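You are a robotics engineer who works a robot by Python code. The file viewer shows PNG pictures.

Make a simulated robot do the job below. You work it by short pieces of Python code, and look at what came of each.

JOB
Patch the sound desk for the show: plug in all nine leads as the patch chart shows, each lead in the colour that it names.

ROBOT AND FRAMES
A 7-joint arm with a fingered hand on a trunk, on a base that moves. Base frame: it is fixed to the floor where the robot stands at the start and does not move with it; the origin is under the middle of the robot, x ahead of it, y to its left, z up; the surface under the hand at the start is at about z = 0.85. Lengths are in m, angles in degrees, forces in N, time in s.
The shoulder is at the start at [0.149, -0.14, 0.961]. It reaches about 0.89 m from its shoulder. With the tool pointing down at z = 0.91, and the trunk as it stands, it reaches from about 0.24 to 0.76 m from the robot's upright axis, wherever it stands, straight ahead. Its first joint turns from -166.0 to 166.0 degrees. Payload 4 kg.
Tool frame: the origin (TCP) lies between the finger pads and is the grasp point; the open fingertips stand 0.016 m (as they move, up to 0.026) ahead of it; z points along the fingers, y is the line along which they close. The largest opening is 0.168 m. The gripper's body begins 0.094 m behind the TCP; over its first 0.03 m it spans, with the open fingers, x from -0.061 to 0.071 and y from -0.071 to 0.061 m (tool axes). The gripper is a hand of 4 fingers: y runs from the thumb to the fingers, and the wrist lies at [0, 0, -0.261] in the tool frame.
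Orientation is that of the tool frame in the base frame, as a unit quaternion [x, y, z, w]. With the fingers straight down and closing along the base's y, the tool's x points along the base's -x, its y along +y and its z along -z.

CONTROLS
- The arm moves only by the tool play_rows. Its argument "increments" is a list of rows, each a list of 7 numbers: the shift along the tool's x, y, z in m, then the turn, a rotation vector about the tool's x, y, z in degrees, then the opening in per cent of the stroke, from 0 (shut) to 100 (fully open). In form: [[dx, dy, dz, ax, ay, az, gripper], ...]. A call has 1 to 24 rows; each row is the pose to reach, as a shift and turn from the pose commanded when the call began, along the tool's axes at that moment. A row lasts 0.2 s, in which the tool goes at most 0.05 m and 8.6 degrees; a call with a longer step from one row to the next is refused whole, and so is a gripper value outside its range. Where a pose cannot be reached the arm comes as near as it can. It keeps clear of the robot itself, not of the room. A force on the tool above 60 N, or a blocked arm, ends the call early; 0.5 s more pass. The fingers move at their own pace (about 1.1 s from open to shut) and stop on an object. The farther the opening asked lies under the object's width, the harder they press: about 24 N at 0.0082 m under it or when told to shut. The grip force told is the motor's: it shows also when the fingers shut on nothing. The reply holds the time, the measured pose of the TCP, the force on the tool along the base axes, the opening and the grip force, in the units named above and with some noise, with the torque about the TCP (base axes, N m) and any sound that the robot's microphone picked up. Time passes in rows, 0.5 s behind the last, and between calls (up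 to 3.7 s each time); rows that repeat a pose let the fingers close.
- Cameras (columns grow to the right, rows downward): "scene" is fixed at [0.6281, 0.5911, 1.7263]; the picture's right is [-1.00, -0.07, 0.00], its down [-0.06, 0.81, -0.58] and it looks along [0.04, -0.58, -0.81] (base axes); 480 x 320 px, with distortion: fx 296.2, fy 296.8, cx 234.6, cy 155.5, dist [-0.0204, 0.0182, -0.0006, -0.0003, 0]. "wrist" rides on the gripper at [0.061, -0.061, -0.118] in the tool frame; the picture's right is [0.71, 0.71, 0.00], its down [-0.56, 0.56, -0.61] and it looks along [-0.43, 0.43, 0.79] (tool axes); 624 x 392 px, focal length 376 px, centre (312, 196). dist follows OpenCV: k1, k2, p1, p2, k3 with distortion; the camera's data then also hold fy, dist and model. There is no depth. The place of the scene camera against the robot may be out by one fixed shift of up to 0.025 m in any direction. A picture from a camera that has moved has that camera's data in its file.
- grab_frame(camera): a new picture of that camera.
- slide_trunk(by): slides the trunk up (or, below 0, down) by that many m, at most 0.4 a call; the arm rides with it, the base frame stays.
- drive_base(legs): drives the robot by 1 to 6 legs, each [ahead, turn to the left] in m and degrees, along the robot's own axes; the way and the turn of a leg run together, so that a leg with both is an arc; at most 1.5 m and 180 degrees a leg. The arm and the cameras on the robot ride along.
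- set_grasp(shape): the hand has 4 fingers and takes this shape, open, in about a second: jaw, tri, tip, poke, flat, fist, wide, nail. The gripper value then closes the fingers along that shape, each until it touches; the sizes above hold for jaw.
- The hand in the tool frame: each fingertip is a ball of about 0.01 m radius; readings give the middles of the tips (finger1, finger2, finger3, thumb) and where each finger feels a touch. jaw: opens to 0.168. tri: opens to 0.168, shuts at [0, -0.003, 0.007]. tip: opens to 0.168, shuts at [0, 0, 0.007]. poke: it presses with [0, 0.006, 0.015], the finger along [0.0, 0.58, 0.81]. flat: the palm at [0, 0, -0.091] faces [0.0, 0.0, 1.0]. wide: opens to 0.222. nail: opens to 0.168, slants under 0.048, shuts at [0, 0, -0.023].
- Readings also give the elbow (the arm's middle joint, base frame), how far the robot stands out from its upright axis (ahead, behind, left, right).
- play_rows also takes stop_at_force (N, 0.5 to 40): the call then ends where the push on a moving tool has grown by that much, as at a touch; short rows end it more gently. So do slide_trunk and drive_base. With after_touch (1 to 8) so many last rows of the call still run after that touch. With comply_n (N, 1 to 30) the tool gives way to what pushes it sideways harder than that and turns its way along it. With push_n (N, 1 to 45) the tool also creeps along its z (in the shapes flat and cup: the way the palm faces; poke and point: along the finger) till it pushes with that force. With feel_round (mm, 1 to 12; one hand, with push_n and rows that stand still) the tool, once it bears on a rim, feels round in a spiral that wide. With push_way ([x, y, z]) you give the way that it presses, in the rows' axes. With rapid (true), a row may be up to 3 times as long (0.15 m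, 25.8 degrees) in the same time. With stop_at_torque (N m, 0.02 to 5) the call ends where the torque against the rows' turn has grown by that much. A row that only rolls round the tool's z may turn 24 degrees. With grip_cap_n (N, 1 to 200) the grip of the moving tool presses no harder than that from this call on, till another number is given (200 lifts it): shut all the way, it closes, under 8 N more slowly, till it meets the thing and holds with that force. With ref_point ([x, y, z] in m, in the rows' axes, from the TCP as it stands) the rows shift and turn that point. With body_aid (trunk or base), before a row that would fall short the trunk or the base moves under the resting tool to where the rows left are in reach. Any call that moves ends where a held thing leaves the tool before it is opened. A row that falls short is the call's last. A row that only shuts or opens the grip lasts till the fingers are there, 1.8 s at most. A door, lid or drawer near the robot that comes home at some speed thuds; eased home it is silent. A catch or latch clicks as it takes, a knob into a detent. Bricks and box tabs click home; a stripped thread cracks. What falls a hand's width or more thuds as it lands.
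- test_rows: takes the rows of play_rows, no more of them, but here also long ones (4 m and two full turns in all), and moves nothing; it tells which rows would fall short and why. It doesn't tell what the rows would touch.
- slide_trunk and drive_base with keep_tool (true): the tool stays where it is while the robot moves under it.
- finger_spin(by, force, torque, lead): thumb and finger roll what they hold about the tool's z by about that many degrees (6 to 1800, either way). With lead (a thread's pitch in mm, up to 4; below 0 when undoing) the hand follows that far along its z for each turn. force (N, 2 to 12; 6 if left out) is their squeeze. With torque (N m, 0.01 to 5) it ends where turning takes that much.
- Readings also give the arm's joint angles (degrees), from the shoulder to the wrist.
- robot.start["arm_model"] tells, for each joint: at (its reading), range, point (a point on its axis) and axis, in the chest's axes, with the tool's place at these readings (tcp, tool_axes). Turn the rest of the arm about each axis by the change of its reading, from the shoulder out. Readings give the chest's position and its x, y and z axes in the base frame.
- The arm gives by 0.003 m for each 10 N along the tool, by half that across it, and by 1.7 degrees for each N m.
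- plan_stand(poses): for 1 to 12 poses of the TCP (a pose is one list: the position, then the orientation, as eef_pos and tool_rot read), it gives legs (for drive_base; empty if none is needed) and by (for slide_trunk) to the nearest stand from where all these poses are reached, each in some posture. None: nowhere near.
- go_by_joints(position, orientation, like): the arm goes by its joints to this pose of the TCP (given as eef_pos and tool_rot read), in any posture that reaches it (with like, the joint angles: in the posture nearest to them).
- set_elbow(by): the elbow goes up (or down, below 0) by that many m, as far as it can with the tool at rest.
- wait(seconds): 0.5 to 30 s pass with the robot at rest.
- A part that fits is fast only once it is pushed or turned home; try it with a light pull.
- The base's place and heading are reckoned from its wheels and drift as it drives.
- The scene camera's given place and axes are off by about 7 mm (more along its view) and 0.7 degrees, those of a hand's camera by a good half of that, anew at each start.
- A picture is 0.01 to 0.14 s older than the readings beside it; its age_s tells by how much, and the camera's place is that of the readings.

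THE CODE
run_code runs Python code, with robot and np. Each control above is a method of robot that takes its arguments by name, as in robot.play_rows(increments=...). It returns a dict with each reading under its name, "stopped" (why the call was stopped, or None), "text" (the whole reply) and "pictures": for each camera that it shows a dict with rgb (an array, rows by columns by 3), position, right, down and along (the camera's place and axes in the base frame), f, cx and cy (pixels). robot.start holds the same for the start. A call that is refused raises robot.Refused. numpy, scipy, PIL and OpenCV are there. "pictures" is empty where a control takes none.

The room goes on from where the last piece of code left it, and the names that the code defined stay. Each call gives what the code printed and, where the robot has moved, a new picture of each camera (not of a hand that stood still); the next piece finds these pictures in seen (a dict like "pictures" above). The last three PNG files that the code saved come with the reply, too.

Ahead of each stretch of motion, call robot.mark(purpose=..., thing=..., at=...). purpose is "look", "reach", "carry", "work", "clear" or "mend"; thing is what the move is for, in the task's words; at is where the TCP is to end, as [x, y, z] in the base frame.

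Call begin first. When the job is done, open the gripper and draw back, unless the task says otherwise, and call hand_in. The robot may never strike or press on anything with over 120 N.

Request:
begin()

```text
The code runs in /workdir/runs/start0.
clock: 0.0
eef_pos: [0.3456, -0.1741, 1.1652]
tool_rot: [0.0, 1.0, 0.0, 0.0]
wrist_force: [-0.6, 0.0, -0.4]
ft_torque: [0.03, 0.01, 0.0]
finger_gap: 0.1678
finger_force: 0.0
shape: jaw
fingertips: [[0.0926, 0.0006, 0.0067], [0.0003, 0.093, 0.0075], [-0.0925, -0.0003, 0.0067], [-0.0005, -0.0926, 0.0075]]
joint angles: [57.7, -48.0, -21.0, 92.2, 0.0, 108.7, -99.7]
elbow: [0.0882, -0.1319, 1.2987]
trunk travel left (down, up): [-0.525, 0.065]
robot x, y, heading: [0.0006, 0.0019, -0.3]
stands out: [0.45, 0.255, 0.267, 0.279]
chest position: [-0.0004, 0.0001, 1.0411]
chest axes: [[1.0, 0.0, 0.0], [0.0, 1.0, 0.0], [0.0, 0.0, 1.0]]
at 0 s; pictures: scene, wrist
```

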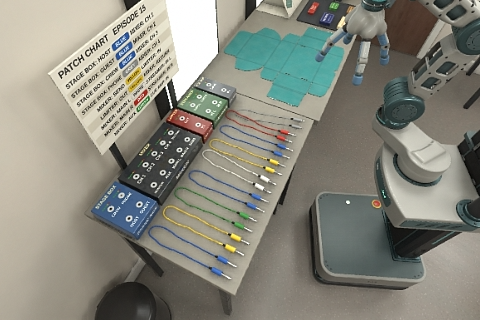

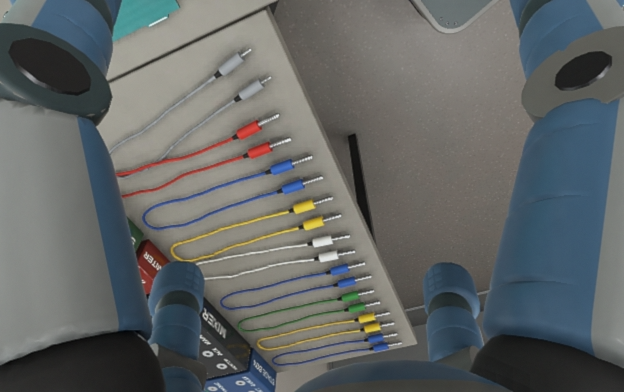

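```python
from PIL import Image
import cv2, json
print(robot.start.keys())
for k,v in robot.start.items():
    if k not in('pictures','text'): print(k,v)
P=robot.start['pictures']
for n,p in P.items():
    print(n,{k:v for k,v in p.items() if k!='rgb'})
def save(name,rgb,box=None,s=3):
    im=Image.fromarray(rgb)
    if box: im=im.crop(box)
    im=im.resize((int(im.width*s),int(im.height*s)),Image.BICUBIC)
    im.save(name)
save('a.png',P['scene']['rgb'],(30,0,210,160),7)
save('b.png',P['scene']['rgb'],(70,60,330,300),5)
save('c.png',P['wrist']['rgb'],None,2)
```

```text
dict_keys(['stopped', 'text', 'clock', 'eef_pos', 'tool_rot', 'wrist_force', 'ft_torque', 'finger_gap', 'finger_force', 'shape', 'fingertips', 'joint angles', 'elbow', 'trunk travel left (down, up)', 'robot x, y, heading', 'stands out', 'chest position', 'chest axes', 'pictures', 'arm_model'])
stopped None
clock 0.0
eef_pos [0.3456, -0.1741, 1.1652]
tool_rot [0.0, 1.0, 0.0, 0.0]
wrist_force [-0.6, 0.0, -0.4]
ft_torque [0.03, 0.01, 0.0]
finger_gap 0.1678
finger_force 0.0
shape jaw
fingertips [[0.0926, 0.0006, 0.0067], [0.0003, 0.093, 0.0075], [-0.0925, -0.0003, 0.0067], [-0.0005, -0.0926, 0.0075]]
joint angles [57.7, -48.0, -21.0, 92.2, 0.0, 108.7, -99.7]
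elbow [0.0882, -0.1319, 1.2987]
trunk travel left (down, up) [-0.525, 0.065]
robot x, y, heading [0.0006, 0.0019, -0.3]
stands out [0.45, 0.255, 0.267, 0.279]
chest position [-0.0004, 0.0001, 1.0411]
chest axes [[1.0, 0.0, 0.0], [0.0, 1.0, 0.0], [0.0, 0.0, 1.0]]
arm_model {'at': [57.71, -47.97, -20.96, 92.22, -0.02, 108.73, -99.72], 'range': [[-164.0, 164.0], [-135.0, 135.0], [-84.0, 118.0], [2.0, 147.0], [-84.0, 84.0], [-115.0, 115.0], [-172.0, 172.0]], 'point': [[0.06, 0.0, -0.1597], [0.1487, -0.1403, -0.0797], [0.1487, -0.1403, 0.0001], [0.0893, -0.1301, 0.2578], [0.2754, -0.162, 0.3598], [0.3453, -0.174, 0.3839], [0.3453, -0.174, 0.3139]], 'axis': [[0.0, 0.0, -1.0], [0.0, 0.0, -1.0], [0.1692, 0.9856, 0.0], [0.1692, 0.9856, 0.0], [0.3165, -0.0543, -0.947], [0.1688, 0.9856, -0.0002], [0.0, -0.0002, -1.0]], 'slides': [False, False, False, False, False, False, False], 'tcp': [0.3453, -0.174, 0.1231], 'tool_axes': [[-1.0, -0.0001, 0.0], [-0.0001, 1.0, -0.0002], [0.0, -0.0002, -1.0]]}
scene {'position': array([0.6281, 0.5911, 1.7263]), 'right': array([-0.9975, -0.0713,  0.    ]), 'down': array([-0.0579,  0.8105, -0.5828]), 'along': array([ 0.0415, -0.5814, -0.8126]), 'f': 296.2, 'cx': 234.6, 'cy': 155.5, 'fy': 296.8, 'dist': array([-0.0204,  0.0182, -0.0006, -0.0003,  0.    ]), 'model': 'radial', 'age_s': 0.035}
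wrist {'position': array([ 0.2837, -0.2339,  1.2803]), 'right': array([-7.077e-01,  7.066e-01, -6.000e-04]), 'down': array([0.557 , 0.5583, 0.6149]), 'along': array([ 0.4348,  0.4348, -0.7886]), 'f': 376.5, 'cx': 312.0, 'cy': 196.0, 'age_s': 0.043}
at 0 s; pictures: a.png, b.png, c.png
```

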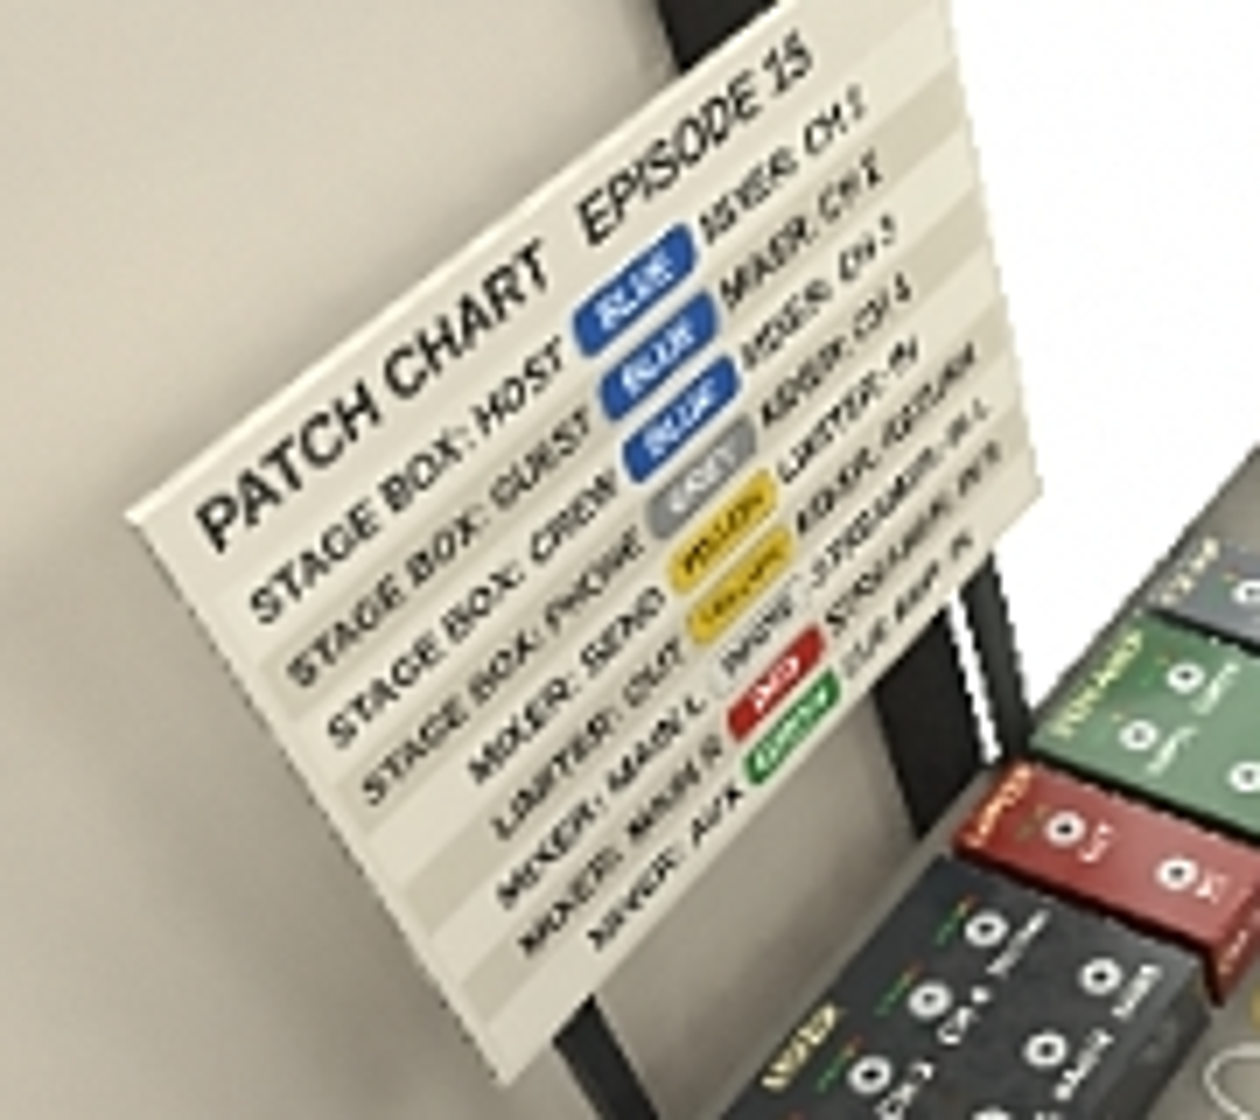

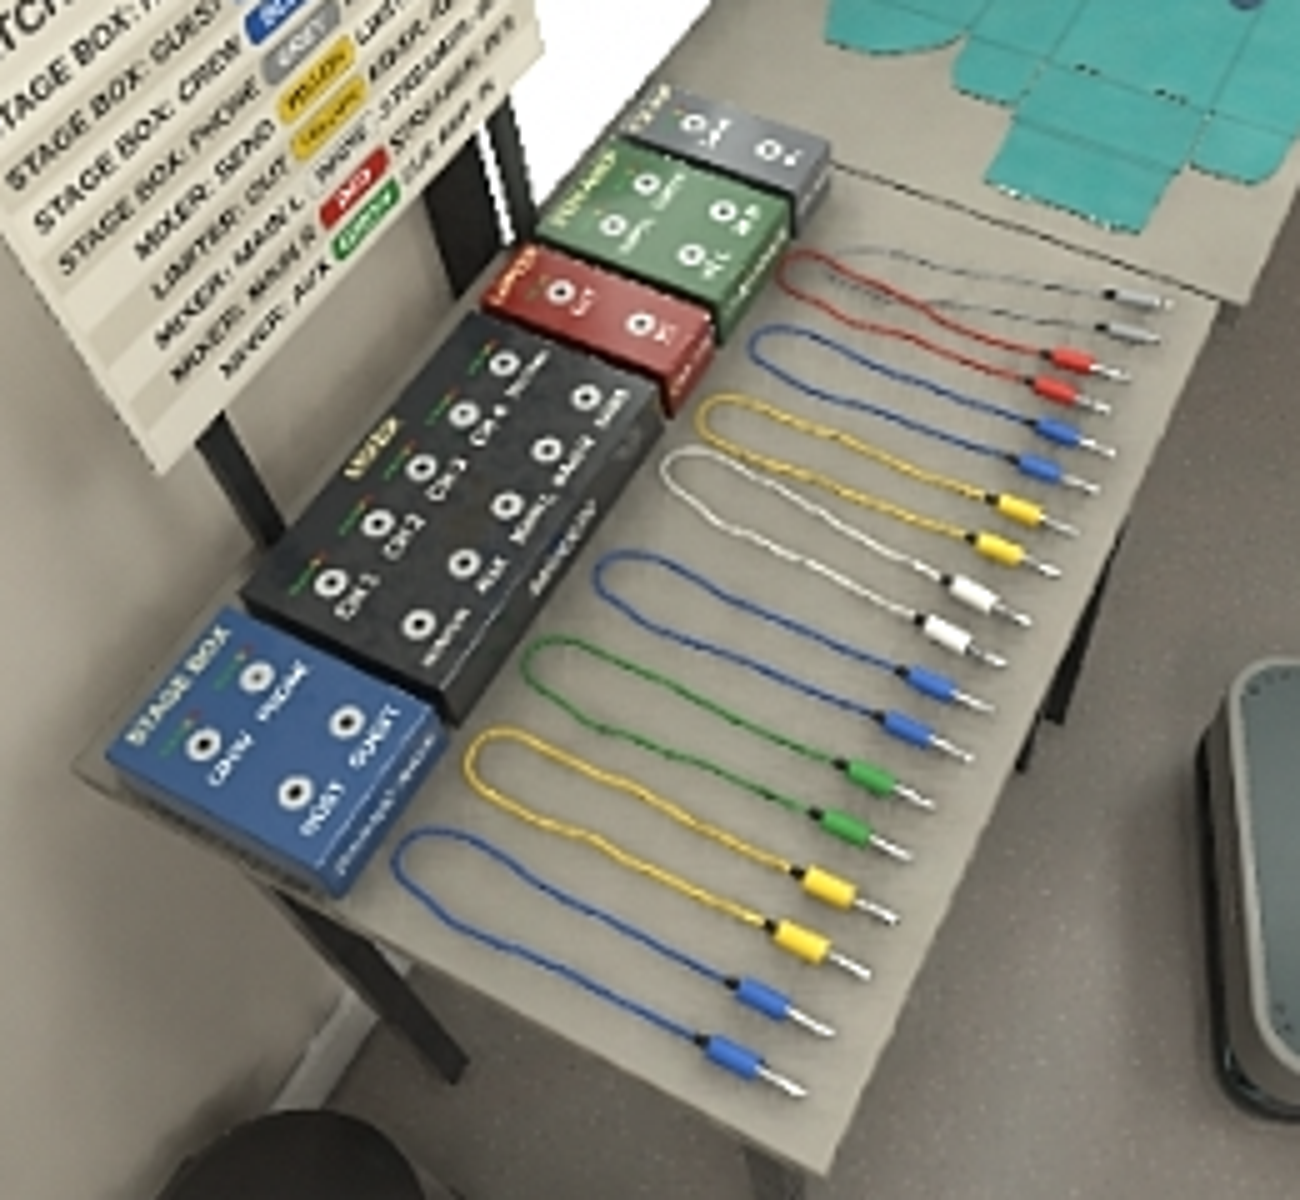

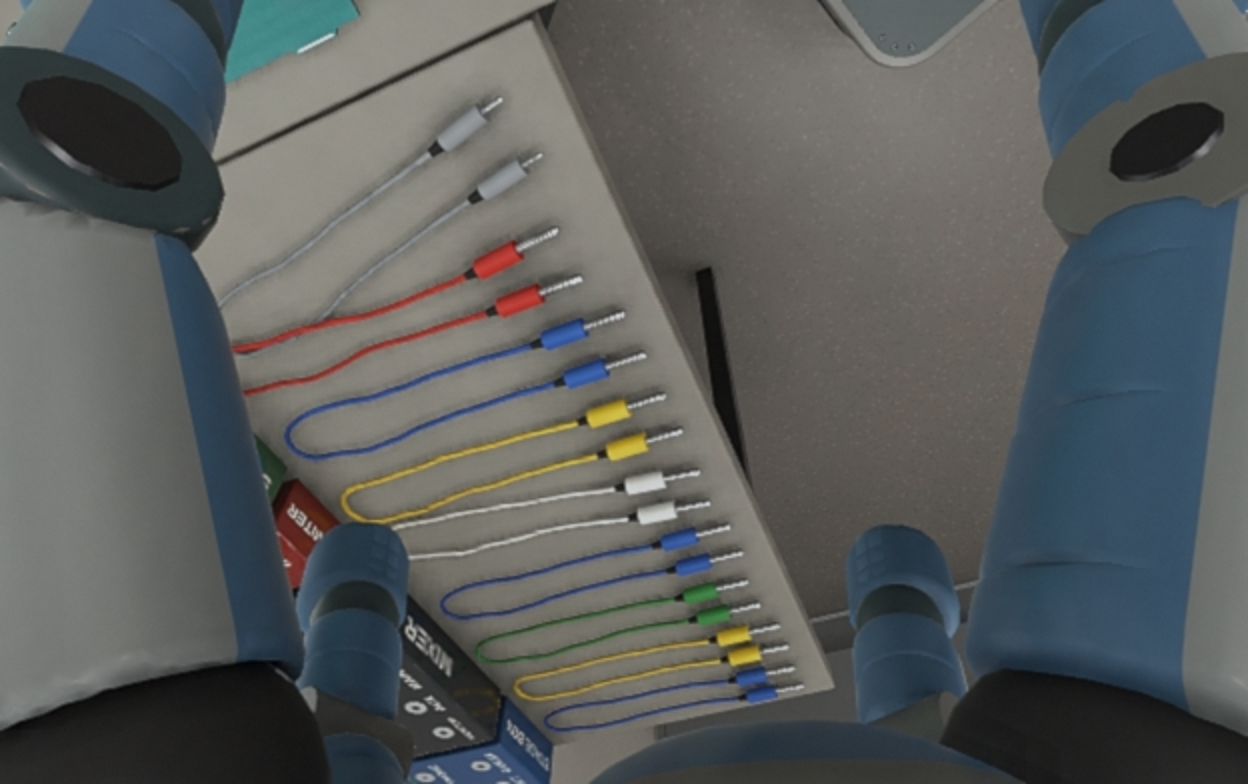

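```python
from scipy.spatial.transform import Rotation as R
def grab(cam,n=1):
    acc=None
    for i in range(n):
        r=robot.grab_frame(camera=cam)
        p=r['pictures'][cam] if 'pictures' in r else r
        acc=p['rgb'].astype(float) if acc is None else acc+p['rgb']
    p=dict(p); p['rgb']=(acc/n).round().astype(np.uint8); p['rgbf']=acc/n
    return p
r=robot.grab_frame(camera='scene'); print(r.keys(), r['text'])
S0=grab('scene',12); W0=grab('wrist',6)
def Rc(p): return np.array([p['right'],p['down'],p['along']])
def Kc(p): return np.array([[p['f'],0,p['cx']],[0,p.get('fy',p['f']),p['cy']],[0,0,1.]])
def proj(p,X):
    X=np.atleast_2d(np.array(X,float)); c=(X-p['position'])@Rc(p).T
    x=c[:,0]/c[:,2]; y=c[:,1]/c[:,2]
    if 'dist' in p:
        k1,k2,p1,p2,k3=p['dist']; r2=x*x+y*y; rad=1+k1*r2+k2*r2*r2+k3*r2**3
        x,y=x*rad+2*p1*x*y+p2*(r2+2*x*x), y*rad+p1*(r2+2*y*y)+2*p2*x*y
    return np.stack([p['f']*x+p['cx'],p.get('fy',p['f'])*y+p['cy']],1)
def ray(p,uv):
    uv=np.array(uv,float).reshape(-1,1,2)
    xy=cv2.undistortPoints(uv,Kc(p),np.array(p.get('dist',np.zeros(5)),float)).reshape(-1,2)
    d=np.c_[xy,np.ones(len(xy))]@Rc(p); return d/np.linalg.norm(d,axis=1,keepdims=True)
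def onz(p,uv,z):
    d=ray(p,uv); t=(z-p['position'][2])/d[:,2]; return p['position']+d*t[:,None]
def tri(ps,uvs):
    A=np.zeros((3,3));b=np.zeros(3);ds=[]
    for p,uv in zip(ps,uvs):
        d=ray(p,uv)[0]; M=np.eye(3)-np.outer(d,d); A+=M; b+=M@p['position']; ds.append(M)
    X=np.linalg.solve(A,b)
    return X,[round(float(np.linalg.norm(M@(X-p['position']))),4) for M,p in zip(ds,ps)]
def warp(p,o,ex,ey,w,h,res):
    u,v=np.meshgrid(np.arange(w),np.arange(h))
    X=np.array(o)+u[...,None]*res*np.array(ex)+v[...,None]*res*np.array(ey)
    uv=proj(p,X.reshape(-1,3)).reshape(h,w,2).astype(np.float32)
    return cv2.remap(p['rgb'],uv[...,0],uv[...,1],cv2.INTER_CUBIC)
src=np.float32([[30+127/7,520/7],[30+945/7+0.5,-15],[30+1042/7,490/7],[30+503/7,1085/7]])-0.5
H=cv2.getPerspectiveTransform(src,np.float32([[20,20],[1280,20],[1280,900],[20,900]]))
Image.fromarray(cv2.warpPerspective(S0['rgb'],H,(1300,920),flags=cv2.INTER_LANCZOS4)).save('a.png')
# triangulate some plugs
for a,b in [((1140/5+70,299/5+60),(461/2,131/2)),((1073/5+70,360/5+60),(497/2,260/2)),((972/5+70,594/5+60),(644/2,483/2)),((731/5+70,1056/5+60),(761/2,694/2)),((828/5+70,1175/5+60),(833/2,688/2))]:
    print(tri([S0,W0],[np.array(a)-.5,np.array(b)-.5]))
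Image.fromarray(warp(S0,[1.15,0.6,0.85],[0,-1,0],[-1,0,0],1200,900,0.001)).save('b.png')
```

```text
dict_keys(['stopped', 'text', 'taken', 'pictures']) taken
(array([ 0.4413427 , -0.19989512,  0.88235789]), [0.0008, 0.0008])
(array([ 0.49195904, -0.13794917,  0.87679339]), [0.0029, 0.0029])
(array([0.56472334, 0.06528408, 0.86752902]), [0.0019, 0.0019])
(array([0.6956271 , 0.37423614, 0.8598081 ]), [0.0016, 0.0016])
(array([0.63953964, 0.4293998 , 0.8524046 ]), [0.0015, 0.0015])
at 0 s; pictures: a.png, b.png
```

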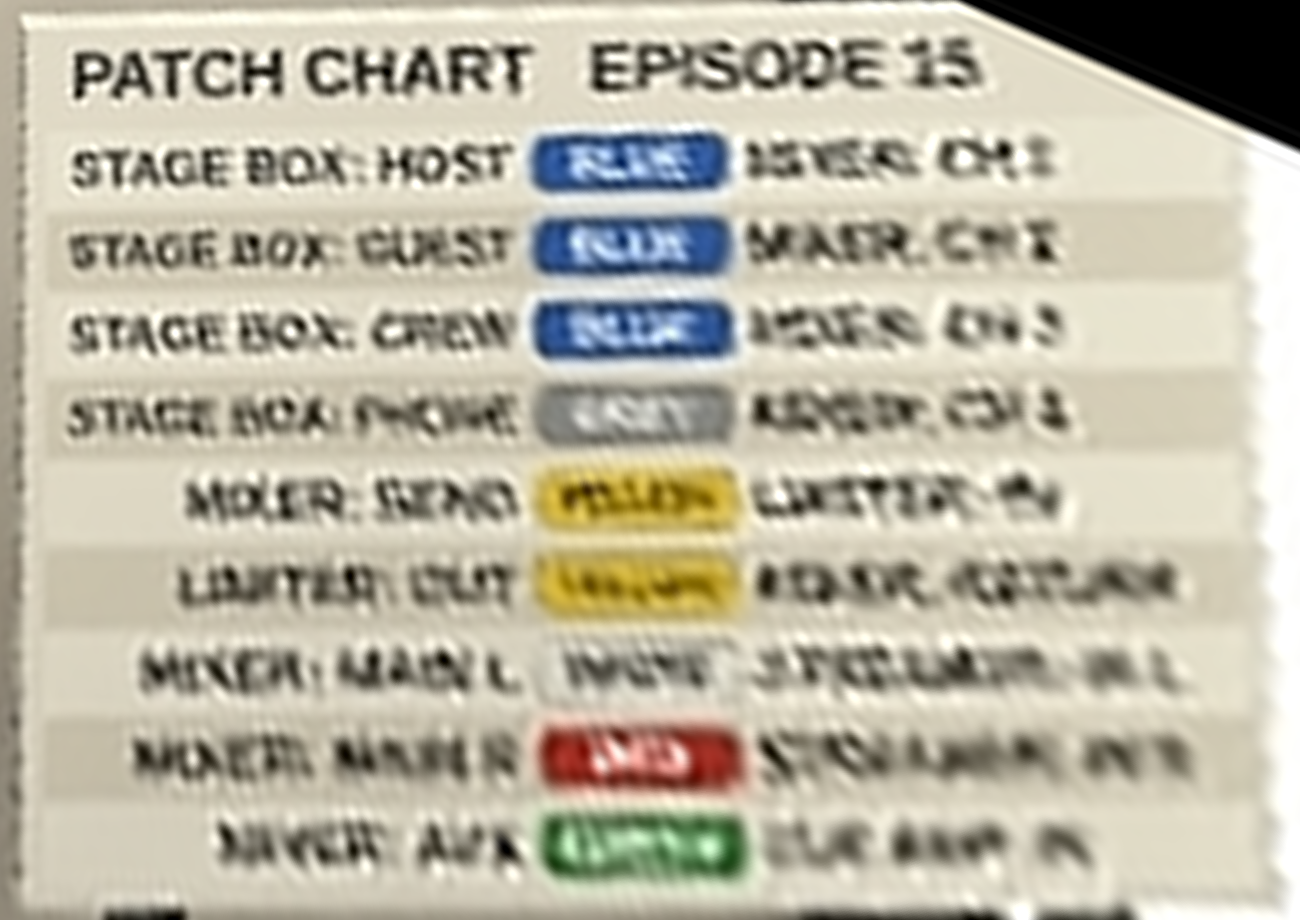

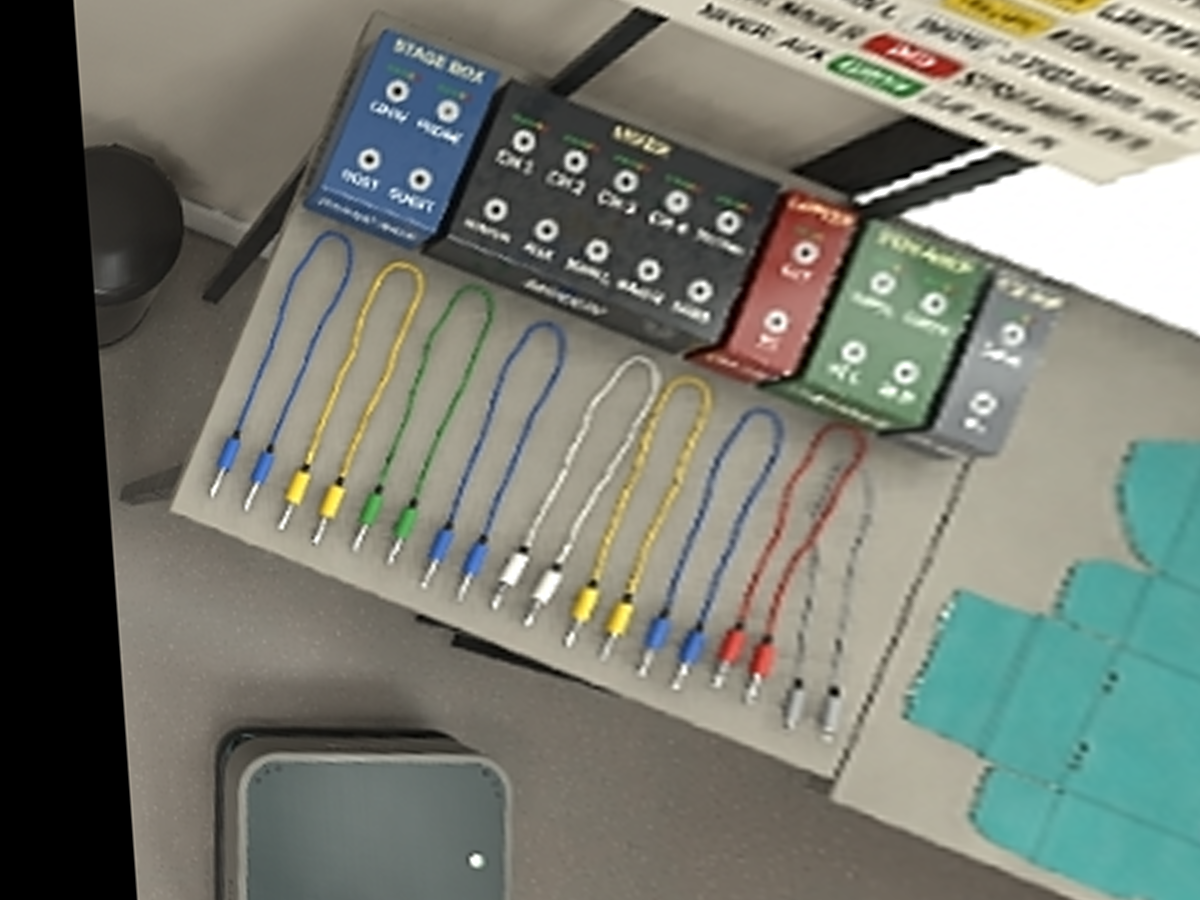

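```python
def sb(x,y): return np.array([x/5+70-.5,y/5+60-.5])
def wb(x,y): return np.array([x/2-.5,y/2-.5])
for n,a,b in [('MONITOR',sb(418,625),wb(443,733)),('AUX',sb(463,563),wb(414,708)),('GUEST',sb(345,721),wb(482,767)),('PHONE',sb(256,677),wb(427,777)),('tabFR',sb(1218,303),wb(536,15))]:
    print(n,tri([S0,W0],[a,b]))
save('a.png',S0['rgb'],(280,0,480,320),4)
save('b.png',W0['rgb'],(120,220,330,392),6)
save('c.png',W0['rgb'],(190,30,360,200),7)
print([m for m in dir(robot) if not m.startswith('_')])
```

```text
MONITOR (array([0.91593693, 0.14181286, 0.90840565]), [0.0052, 0.0052])
AUX (array([0.89706479, 0.09446672, 0.9090777 ]), [0.0053, 0.0053])
GUEST (array([0.94426451, 0.21155206, 0.90831192]), [0.0059, 0.0059])
PHONE (array([1.00707527, 0.18640352, 0.90687946]), [0.0069, 0.0069])
tabFR (array([ 0.37605275, -0.20899565,  0.87122641]), [0.0036, 0.0036])
['Refused', 'start']
at 0 s; pictures: a.png, b.png, c.png
```

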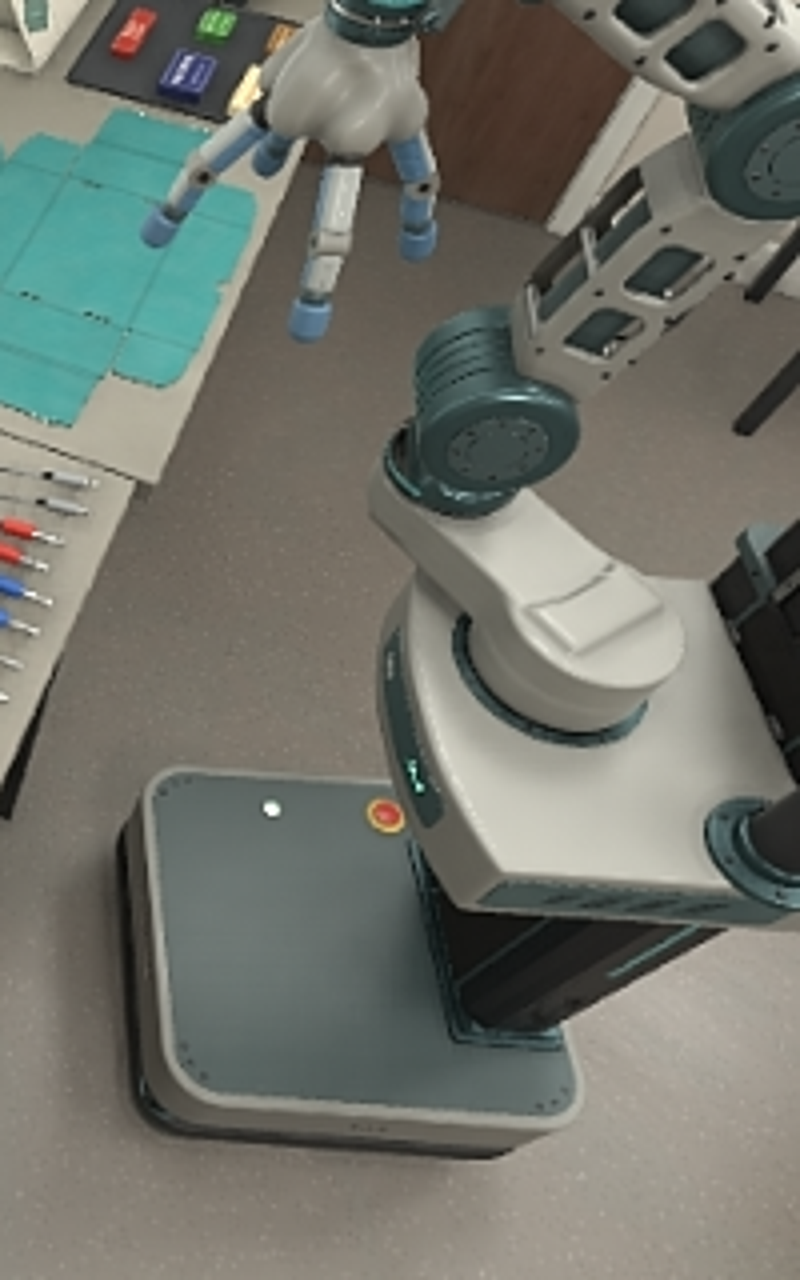

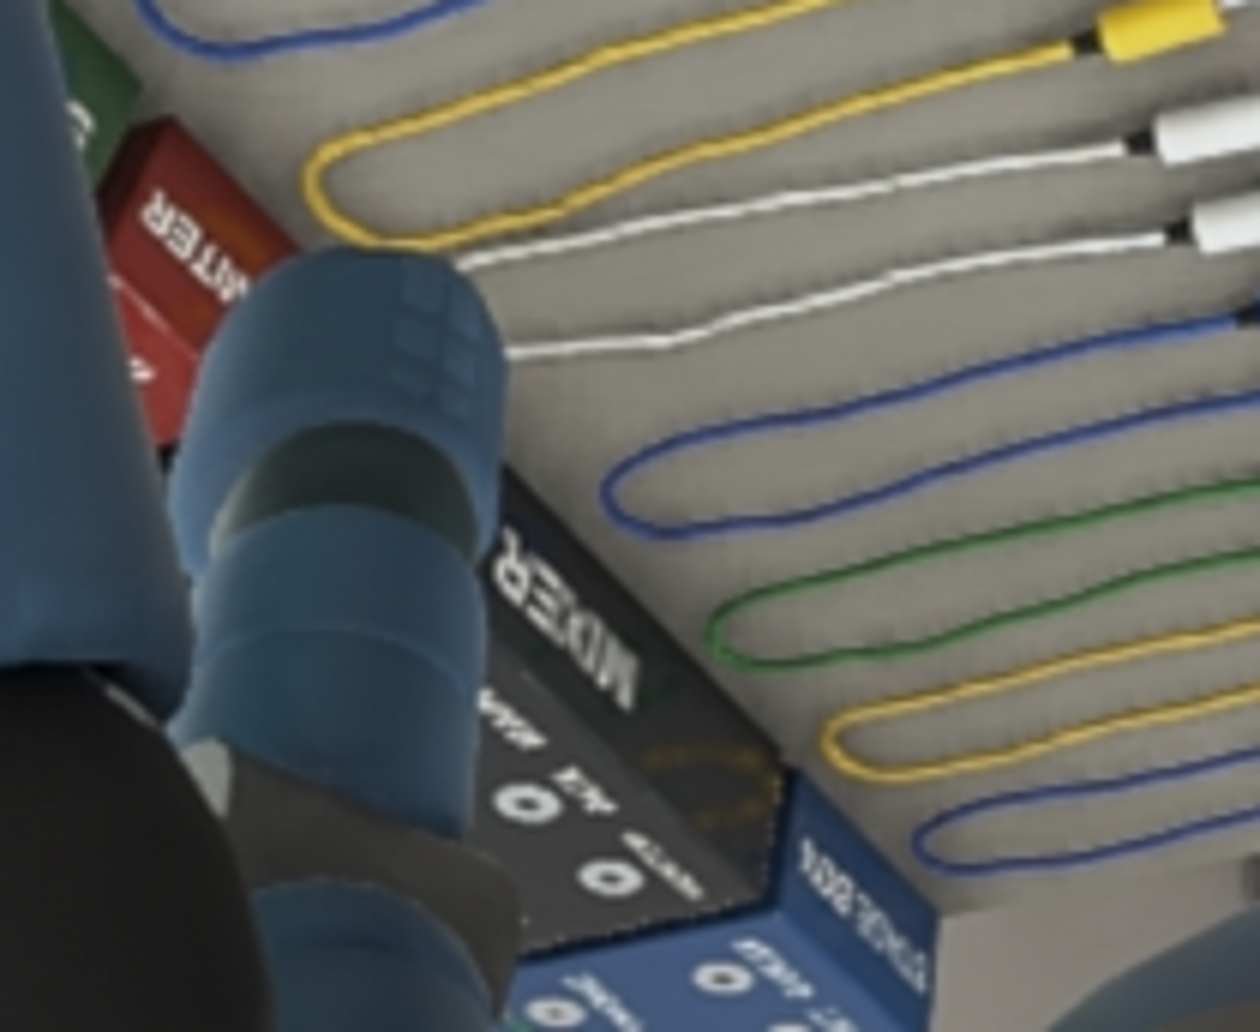

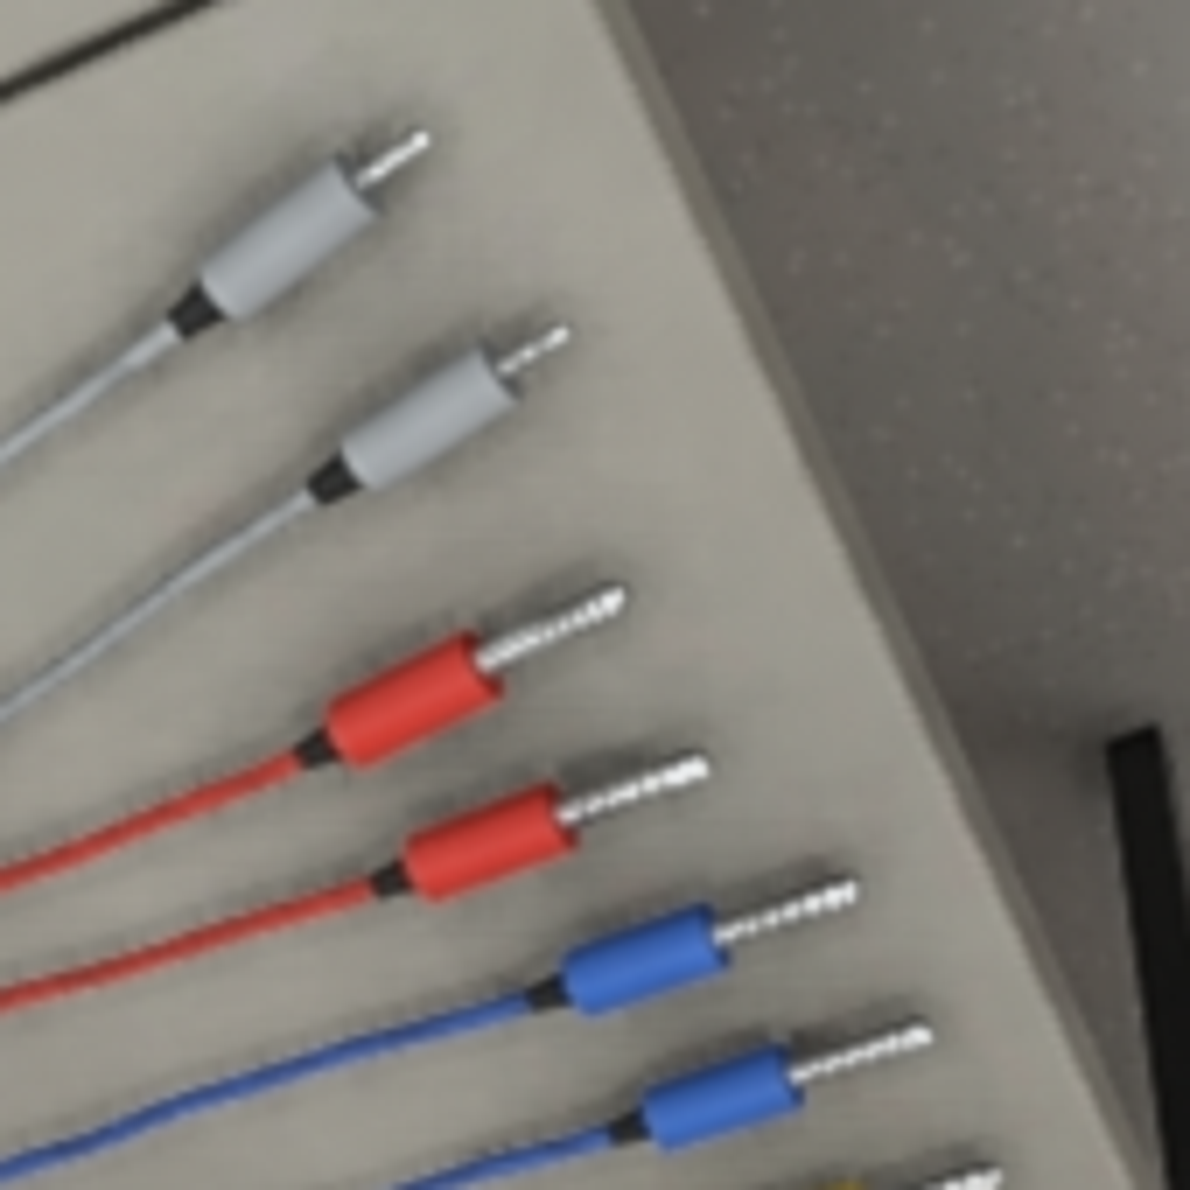

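```python
from scipy.optimize import least_squares
AM=robot.start['arm_model']
def fk(q,full=False):
    T=np.eye(4); pts=[]
    for i in range(7):
        a=np.array(AM['axis'][i]);a/=np.linalg.norm(a); p=np.array(AM['point'][i])
        pts.append(T[:3,:3]@p+T[:3,3])
        Ri=R.from_rotvec(a*np.radians(q[i]-AM['at'][i])).as_matrix()
        Ti=np.eye(4);Ti[:3,:3]=Ri;Ti[:3,3]=p-Ri@p; T=T@Ti
    pos=T[:3,:3]@np.array(AM['tcp'])+T[:3,3]; Rm=T[:3,:3]@np.array(AM['tool_axes']).T
    return (pos,Rm,pts) if full else (pos,Rm)
RG=np.array(AM['range'])
def ik(pos,Rm,q0):
    mid=RG.mean(1);half=(RG[:,1]-RG[:,0])/2
    def f(q):
        p,r=fk(q); return np.r_[(p-pos)*100,R.from_matrix(r@Rm.T).as_rotvec()*30,0.05*((q-mid)/half)**3]
    s=least_squares(f,np.clip(q0,RG[:,0]+.1,RG[:,1]-.1),bounds=(RG[:,0],RG[:,1]),max_nfev=60)
    return s.x,np.abs(s.fun[:6]).max()
# plugs by the wrist picture (plane z=.857)
def cb(x,y): return np.array([x/7+190-.5,y/7+30-.5])
for n,pp in [('grey1',[(428,137),(355,185),(217,295),(178,325)]),('red1',[(625,597),(487,660),(343,738),(302,760)]),('blue',[(858,888),(718,937),(575,985),(532,1000)])]:
    X=onz(W0,[cb(*a) for a in pp],0.857); print(n,X[0].round(4),np.linalg.norm(np.diff(X,axis=0),axis=1).round(4))
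print('width',np.linalg.norm(np.diff(onz(W0,[cb(330,165),cb(372,215)],.857),axis=0)),np.linalg.norm(np.diff(onz(W0,[cb(400,668),cb(432,733)],.857),axis=0)))
c=onz(W0,[wb(536,15),wb(833,688)],0.85); print(c); d=c[1]-c[0]; print(np.degrees(np.arctan2(d[1],d[0]))-90,np.linalg.norm(d))
c2=onz(S0,[sb(1218,303),sb(828,1175),sb(72,768)],0.85); print(c2)
th=np.radians(-22.3); U=np.array([np.cos(th),np.sin(th),0]);V=np.array([-np.sin(th),np.cos(th),0]);Z=np.array([0,0,1.])
print(c@U,c@V,c2@U,c2@V)
SPX={'CREW':(203,744),'PHONE':(256,677),'HOST':(295,792),'GUEST':(345,721),'CH1':(330,582),'CH2':(377,522),'CH3':(421,467),'CH4':(463,413),'RETURN':(503,362),'MON':(418,625),'AUX':(463,563),'MAINL':(507,504),'MAINR':(547,449),'SEND':(586,397),'LOUT':(560,291),'LIN':(640,323),'SOL':(612,224),'SOR':(647,183),'SINL':(692,254),'SINR':(722,210),'CLINK':(693,125),'CIN':(767,149)}
for k,v in SPX.items():
    X=onz(S0,sb(*v),0.905)[0]; print(k,round(X@U,4),round(X@V,4))
```

```text
grey1 [ 0.4207 -0.192   0.857 ] [0.0143 0.03   0.0086]
red1 [ 0.457  -0.1181  0.857 ] [0.0279 0.0315 0.0092]
blue [ 0.4702 -0.0473  0.857 ] [0.0289 0.0301 0.0093]
width 0.009654413132348468 0.013697650858935305
[[ 0.37736649 -0.20604667  0.85      ]
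 [ 0.64304498  0.43267991  0.85      ]]
-22.584881573436718 0.6917779249056568
[[ 0.37287831 -0.2310753   0.85      ]
 [ 0.63818287  0.42963905  0.85      ]
 [ 1.13881693  0.2251493   0.85      ]]
[0.42732882 0.43076841] [-0.04744234  0.64432703] [0.43267359 0.42742381 0.9682102 ] [-0.07230214  0.63966864  0.64044142]
CREW 0.8696 0.6018
PHONE 0.8701 0.5511
HOST 0.7998 0.6018
GUEST 0.8016 0.5508
CH1 0.8715 0.4742
CH2 0.8724 0.422
CH3 0.8726 0.3713
CH4 0.8737 0.3192
RETURN 0.8745 0.2673
MON 0.8012 0.4751
AUX 0.8021 0.4233
MAINL 0.8024 0.3709
MAINR 0.8033 0.3197
SEND 0.8034 0.2683
LOUT 0.8749 0.1899
LIN 0.8047 0.1908
SOL 0.8765 0.1119
SOR 0.8754 0.0602
SINL 0.8048 0.1124
SINR 0.8071 0.0603
CLINK 0.8762 -0.016
CIN 0.8081 -0.0174
at 0 s; pictures: none, as the robot has not moved
```

```python
def toolR(h,t):
    t=np.radians(t); h=np.array(h,float); h=h/np.linalg.norm(h)
    z=-np.cos(t)*Z+np.sin(t)*h; d1=-h*np.cos(t)-Z*np.sin(t); d2=np.cross(z,d1)
    return np.array([(d1+d2)/2**.5,(d2-d1)/2**.5,z]).T
ex=np.array([1.,0,0])
for su,sv,cz in [(0.13,0.29,1.10),(0.13,0.29,1.041),(0.18,0.29,1.10)]:
    print('stand',su,sv,cz)
    for (u,v,z,t) in [(0.5,0.6,0.87,-50),(0.5,0.3,0.87,-50),(0.5,-0.02,0.87,-50),(0.87,0.6,0.93,40),(0.87,0.3,0.93,40),(0.8,0.3,0.93,40),(0.8,-0.02,0.93,40),(0.87,0.6,0.93,0),(0.87,0.6,0.93,20),(0.65,0.6,1.0,0)]:
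        best=None
        for q0 in ([57,-48,-21,92,0,108,-99],[20,-30,30,60,0,90,-60]):
            q,e=ik(np.array([u-su,v-sv,z-cz]),toolR(ex,t),np.array(q0,float))
            if best is None or e<best[1]-1e-3: best=(q,e)
        print((u,v,z,t),best[0].round(0),round(best[1],3))
```

```text
stand 0.13 0.29 1.1
(0.5, 0.6, 0.87, -50) [-79.  55.  72.  51.  53. 113. -79.] 0.0
(0.5, 0.3, 0.87, -50) [ 11. -15.  39. 115. -12.  75. -31.] 0.0
(0.5, -0.02, 0.87, -50) [ 78. -54.  72.  51. -53. 113. -10.] 0.0
(0.87, 0.6, 0.93, 40) [-14. -27.  41.  87.  27.  18. -19.] 0.0
(0.87, 0.3, 0.93, 40) [ 36. -54.  31. 104.  12.   6. -32.] 0.0
(0.8, 0.3, 0.93, 40) [ 49. -75.  26. 113.  16.   4. -26.] 0.0
(0.8, -0.02, 0.93, 40) [ 63. -36.  33. 101. -17.   9. -64.] 0.0
(0.87, 0.6, 0.93, 0) [-24.  -0.  73.  15.  -0.  89. -20.] 1.799
(0.87, 0.6, 0.93, 20) [-29.  -0.  50.  61.  15.  50. -29.] 0.0
(0.65, 0.6, 1.0, 0) [-20. -20.  18.  94.  -0.  67.  -5.] 0.0
stand 0.13 0.29 1.041
(0.5, 0.6, 0.87, -50) [-74.  49.  60.  61.  51. 114. -77.] 0.0
(0.5, 0.3, 0.87, -50) [  7.  -9.  29. 117. -14.  84. -30.] 0.0
(0.5, -0.02, 0.87, -50) [ 74. -49.  60.  62. -52. 114. -13.] 0.0
(0.87, 0.6, 0.93, 40) [-12. -31.  36.  83.  29.  26. -24.] 0.0
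(0.87, 0.3, 0.93, 40) [ 34. -51.  23. 103.  12.  15. -34.] 0.0
(0.8, 0.3, 0.93, 40) [ 43. -67.  15. 115.  16.  12. -29.] 0.0
(0.8, -0.02, 0.93, 40) [ 60. -32.  25. 100. -19.  17. -62.] 0.0
(0.87, 0.6, 0.93, 0) [-24.  -0.  67.  15.  -0.  93. -20.] 2.39
(0.87, 0.6, 0.93, 20) [-30.   0.  47.  54.  20.  60. -34.] 0.0
(0.65, 0.6, 1.0, 0) [-23. -15.  16.  86.  -0.  78.  -7.] 0.0
stand 0.18 0.29 1.1
(0.5, 0.6, 0.87, -50) [-39.  17.  51.  99. -56.  69.  24.] 0.0
(0.5, 0.3, 0.87, -50) [ 25. -34.  37. 123. -21.  69. -19.] 0.001
(0.5, -0.02, 0.87, -50) [  45.  -24.   51.   98.   56.   71. -113.] 0.0
(0.87, 0.6, 0.93, 40) [-13. -35.  35.  99.  29.  15. -13.] 0.0
(0.87, 0.3, 0.93, 40) [ 43. -66.  26. 112.  15.   3. -28.] 0.0
(0.8, 0.3, 0.93, 40) [ 58. -88.  23. 119.  19.   2. -22.] 0.0
(0.8, -0.02, 0.93, 40) [ 75. -48.  29. 108. -17.   6. -64.] 0.0
(0.87, 0.6, 0.93, 0) [-26.  -0.  61.  36.  -0.  82. -19.] 0.0
(0.87, 0.6, 0.93, 20) [-18. -18.  40.  79.  16.  44. -22.] 0.0
(0.65, 0.6, 1.0, 0) [-16. -30.  12. 103.  -0.  65.   1.] 0.0
at 0 s; pictures: none, as the robot has not moved
```

```python
def simlegs(legs,x=0,y=0,h=0):
    out=[]
    for d,a in legs:
        for i in range(50):
            h+=np.radians(a)/100; x+=d/50*np.cos(h); y+=d/50*np.sin(h); h+=np.radians(a)/100; out.append((x,y,h))
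    return np.array(out)
tgt=0.17*U+0.29*V
def f(p):
    e=simlegs([(0.04,p[0]),(p[1],0),(0.11,-22.2-p[0])],0.0006,0.0019,np.radians(-0.3))[-1]; return e[:2]-tgt[:2]
s=least_squares(f,[55,0.2]); legs=[[0.04,s.x[0]],[s.x[1],0],[0.11,-22.2-s.x[0]]]; print(legs)
path=simlegs(legs); print(max(path[:,:2]@U[:2]))
LOG=[]
def show(r,full=False):
    global LAST
    LAST=r; LOG.append({k:v for k,v in r.items() if k not in('pictures',)})
    if full: print(r['text'])
    else: print('t',r['clock'],'stop',r['stopped'],'pos',r['eef_pos'],'F',r['wrist_force'],'gap',r['finger_gap'],'gf',r['finger_force'])
    return r
robot.mark(purpose='reach',thing='the leads on the sound desk',at=[0.52,-0.09,1.215])
show(robot.slide_trunk(by=0.05))
show(robot.drive_base(legs=legs),True)
```

```text
[[0.04, np.float64(50.864500058779164)], [np.float64(0.20789509986345928), 0], [0.11, np.float64(-73.06450005877916)]]
0.16865547515536888
t 1.2 stop None pos [0.3451, -0.1743, 1.2138] F [0.6, 0.6, 0.0] gap 0.1678 gf 0.1
clock: 8.2
eef_pos: [0.528, -0.0937, 1.2137]
tool_rot: [0.193, 0.981, 0.0, 0.0]
wrist_force: [0.2, 0.3, -1.0]
ft_torque: [-0.04, 0.02, 0.0]
finger_gap: 0.1678
finger_force: 0.1
shape: jaw
fingertips: [[0.0926, 0.0006, 0.0067], [0.0003, 0.093, 0.0075], [-0.0925, -0.0003, 0.0067], [-0.0005, -0.0926, 0.0075]]
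joint angles: [57.7, -48.1, -21.0, 92.3, 0.0, 108.7, -99.7]
elbow: [0.3046, 0.0415, 1.3469]
trunk travel left (down, up): [-0.575, 0.015]
robot x, y, heading: [0.2758, 0.1961, -22.4]
stands out: [0.45, 0.255, 0.267, 0.279]
chest position: [0.2751, 0.1968, 1.0908]
chest axes: [[0.9256, -0.3786, -0.0003], [0.3786, 0.9256, -0.0001], [0.0003, -0.0001, 1.0]]
at 8 s; pictures: scene, wrist
```

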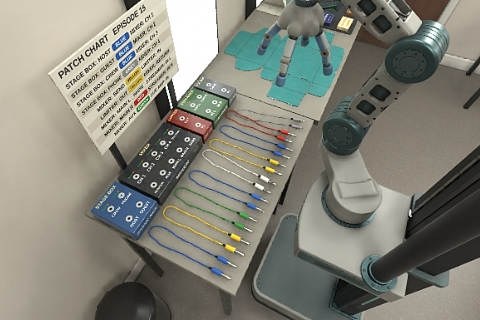

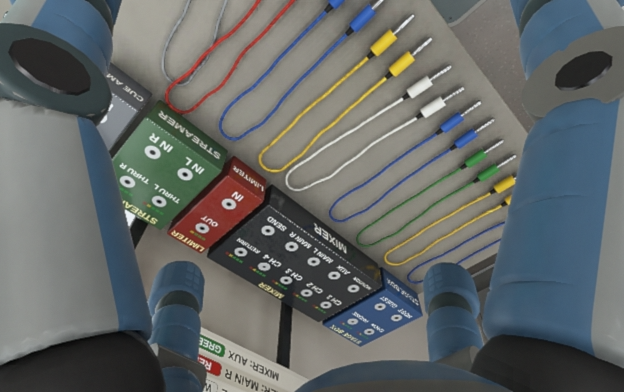

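```python
VIEWS={}
def snap(name,n=4):
    p=grab('wrist',n); p['state']={k:LAST[k] for k in ('eef_pos','tool_rot','joint angles','fingertips','chest position','chest axes')}; VIEWS[name]=p; return p
W1=snap('w1'); S1=grab('scene',8)
def Pt(u,v,z): return u*U+v*V+z*Z
def uvz(X): X=np.array(X); return np.stack([X@U,X@V,X@Z],-1).round(4)
print(uvz(tri([S0,W1],[(30+793/7-.5,728/7-.5),(213,349)])[0]), uvz(tri([S0,W1],[(30+778/7-.5,682/7-.5),(207,368)])[0]))
d=ray(S0,[(30+635/7,288/7),(30+127/7,520/7),(30+503/7,1085/7),(30+1042/7,490/7)])
for uu in (0.94,0.96): print(uvz(S0['position']+d*((uu-S0['position']@U)/(d@U))[:,None]))
Image.fromarray(W1['rgb'][::-1,::-1]).resize((1560,980),Image.BICUBIC).save('a.png')
def meas(r=None):
    r=r or LAST; return np.array(r['eef_pos']),R.from_quat(r['tool_rot']).as_matrix()
CMD=list(meas()); GRIP=100.
from scipy.interpolate import CubicSpline, PchipInterpolator
def gap2pct(g): return float(np.clip(g/0.168*100,0,100))
def plan(wps,vmax=0.04,wmax=7.5,ease=True,nmin=1):
    """wps: list of (pos,R,grip or None) -> list of absolute poses, one a row"""
    p0,R0=CMD; ps=[p0];rs=[np.zeros(3)];gs=[GRIP]
    for w in wps:
        ps.append(np.array(w[0],float)); rs.append(R.from_matrix(R0.T@w[1]).as_rotvec()); gs.append(gs[-1] if len(w)<3 or w[2] is None else w[2])
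    ps=np.array(ps);rs=np.array(rs);gs=np.array(gs,float)
    seg=np.maximum(np.linalg.norm(np.diff(ps,axis=0),axis=1)/vmax,np.degrees(np.linalg.norm(np.diff(rs,axis=0),axis=1))/wmax)+1e-6
    s=np.r_[0,np.cumsum(seg)]
    B=np.array([U,V,Z])
    fp=PchipInterpolator(s,ps@B.T);fr=PchipInterpolator(s,rs)
    n=max(nmin,int(np.ceil(s[-1]))+(2 if ease and s[-1]>1.5 else 0))
    while True:
        w=np.ones(n)
        if ease and n>=4: w[0]=.45;w[1]=.85;w[-1]=.35;w[-2]=.75
        t=np.cumsum(w)/w.sum()*s[-1]
        pp=fp(t)@B; rr=fr(t)
        dp=np.linalg.norm(np.diff(np.vstack([p0,pp]),axis=0),axis=1)
        Rs=R.from_rotvec(np.vstack([np.zeros(3),rr])); dr=np.degrees((Rs[:-1].inv()*Rs[1:]).magnitude())
        if dp.max()<=0.0485 and dr.max()<=8.3: break
        n+=1
    return [(pp[i],R0@R.from_rotvec(rr[i]).as_matrix(),float(np.interp(t[i],s,gs))) for i in range(n)]
def torows(poses):
    p0,R0=CMD
    return [[*map(float,R0.T@(p-p0)),*map(float,np.degrees(R.from_matrix(R0.T@Rm).as_rotvec())),float(np.clip(g,0,100))] for p,Rm,g in poses]
def play(poses,quiet=False,**kw):
    global CMD,GRIP
    for i in range(0,len(poses),24):
        ch=poses[i:i+24]
        r=robot.play_rows(increments=torows(ch),**kw); show(r)
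        GRIP=ch[-1][2]
        mp,mR=meas()
        if r['stopped'] or kw.get('push_n') or kw.get('comply_n'):
            CMD=[mp,mR]; print(r['text'].split('\n')[0][:300] if not r['stopped'] else r['stopped'])
            if r['stopped']: break
        else:
            CMD=[ch[-1][0],ch[-1][1]]
    mp,mR=meas()
    if not quiet: print(' uvz',uvz(mp),'err mm',(uvz(mp-CMD[0])*1000).round(1),'deg',np.degrees(R.from_matrix(mR@CMD[1].T).as_rotvec()).round(2),'q',r['joint angles'],'chest',r['chest position'][2])
    return r
def test(poses):
    idx=np.unique(np.linspace(0,len(poses)-1,min(24,len(poses))).round().astype(int))
    r=robot.test_rows(increments=torows([poses[i] for i in idx])); print(r['text'][:700]); return r
print(uvz(CMD[0]))
```

```text
[0.9199 0.3035 1.0495] [0.9215 0.3021 1.0766]
[[0.94   0.29   1.2661]
 [0.94   0.5071 1.3148]
 [0.94   0.5003 1.0115]
 [0.94   0.0745 1.0199]]
[[0.96   0.273  1.2503]
 [0.96   0.4976 1.3007]
 [0.96   0.4906 0.987 ]
 [0.96   0.0501 0.9957]]
[0.5241 0.1137 1.2137]
at 8 s; pictures: a.png
```

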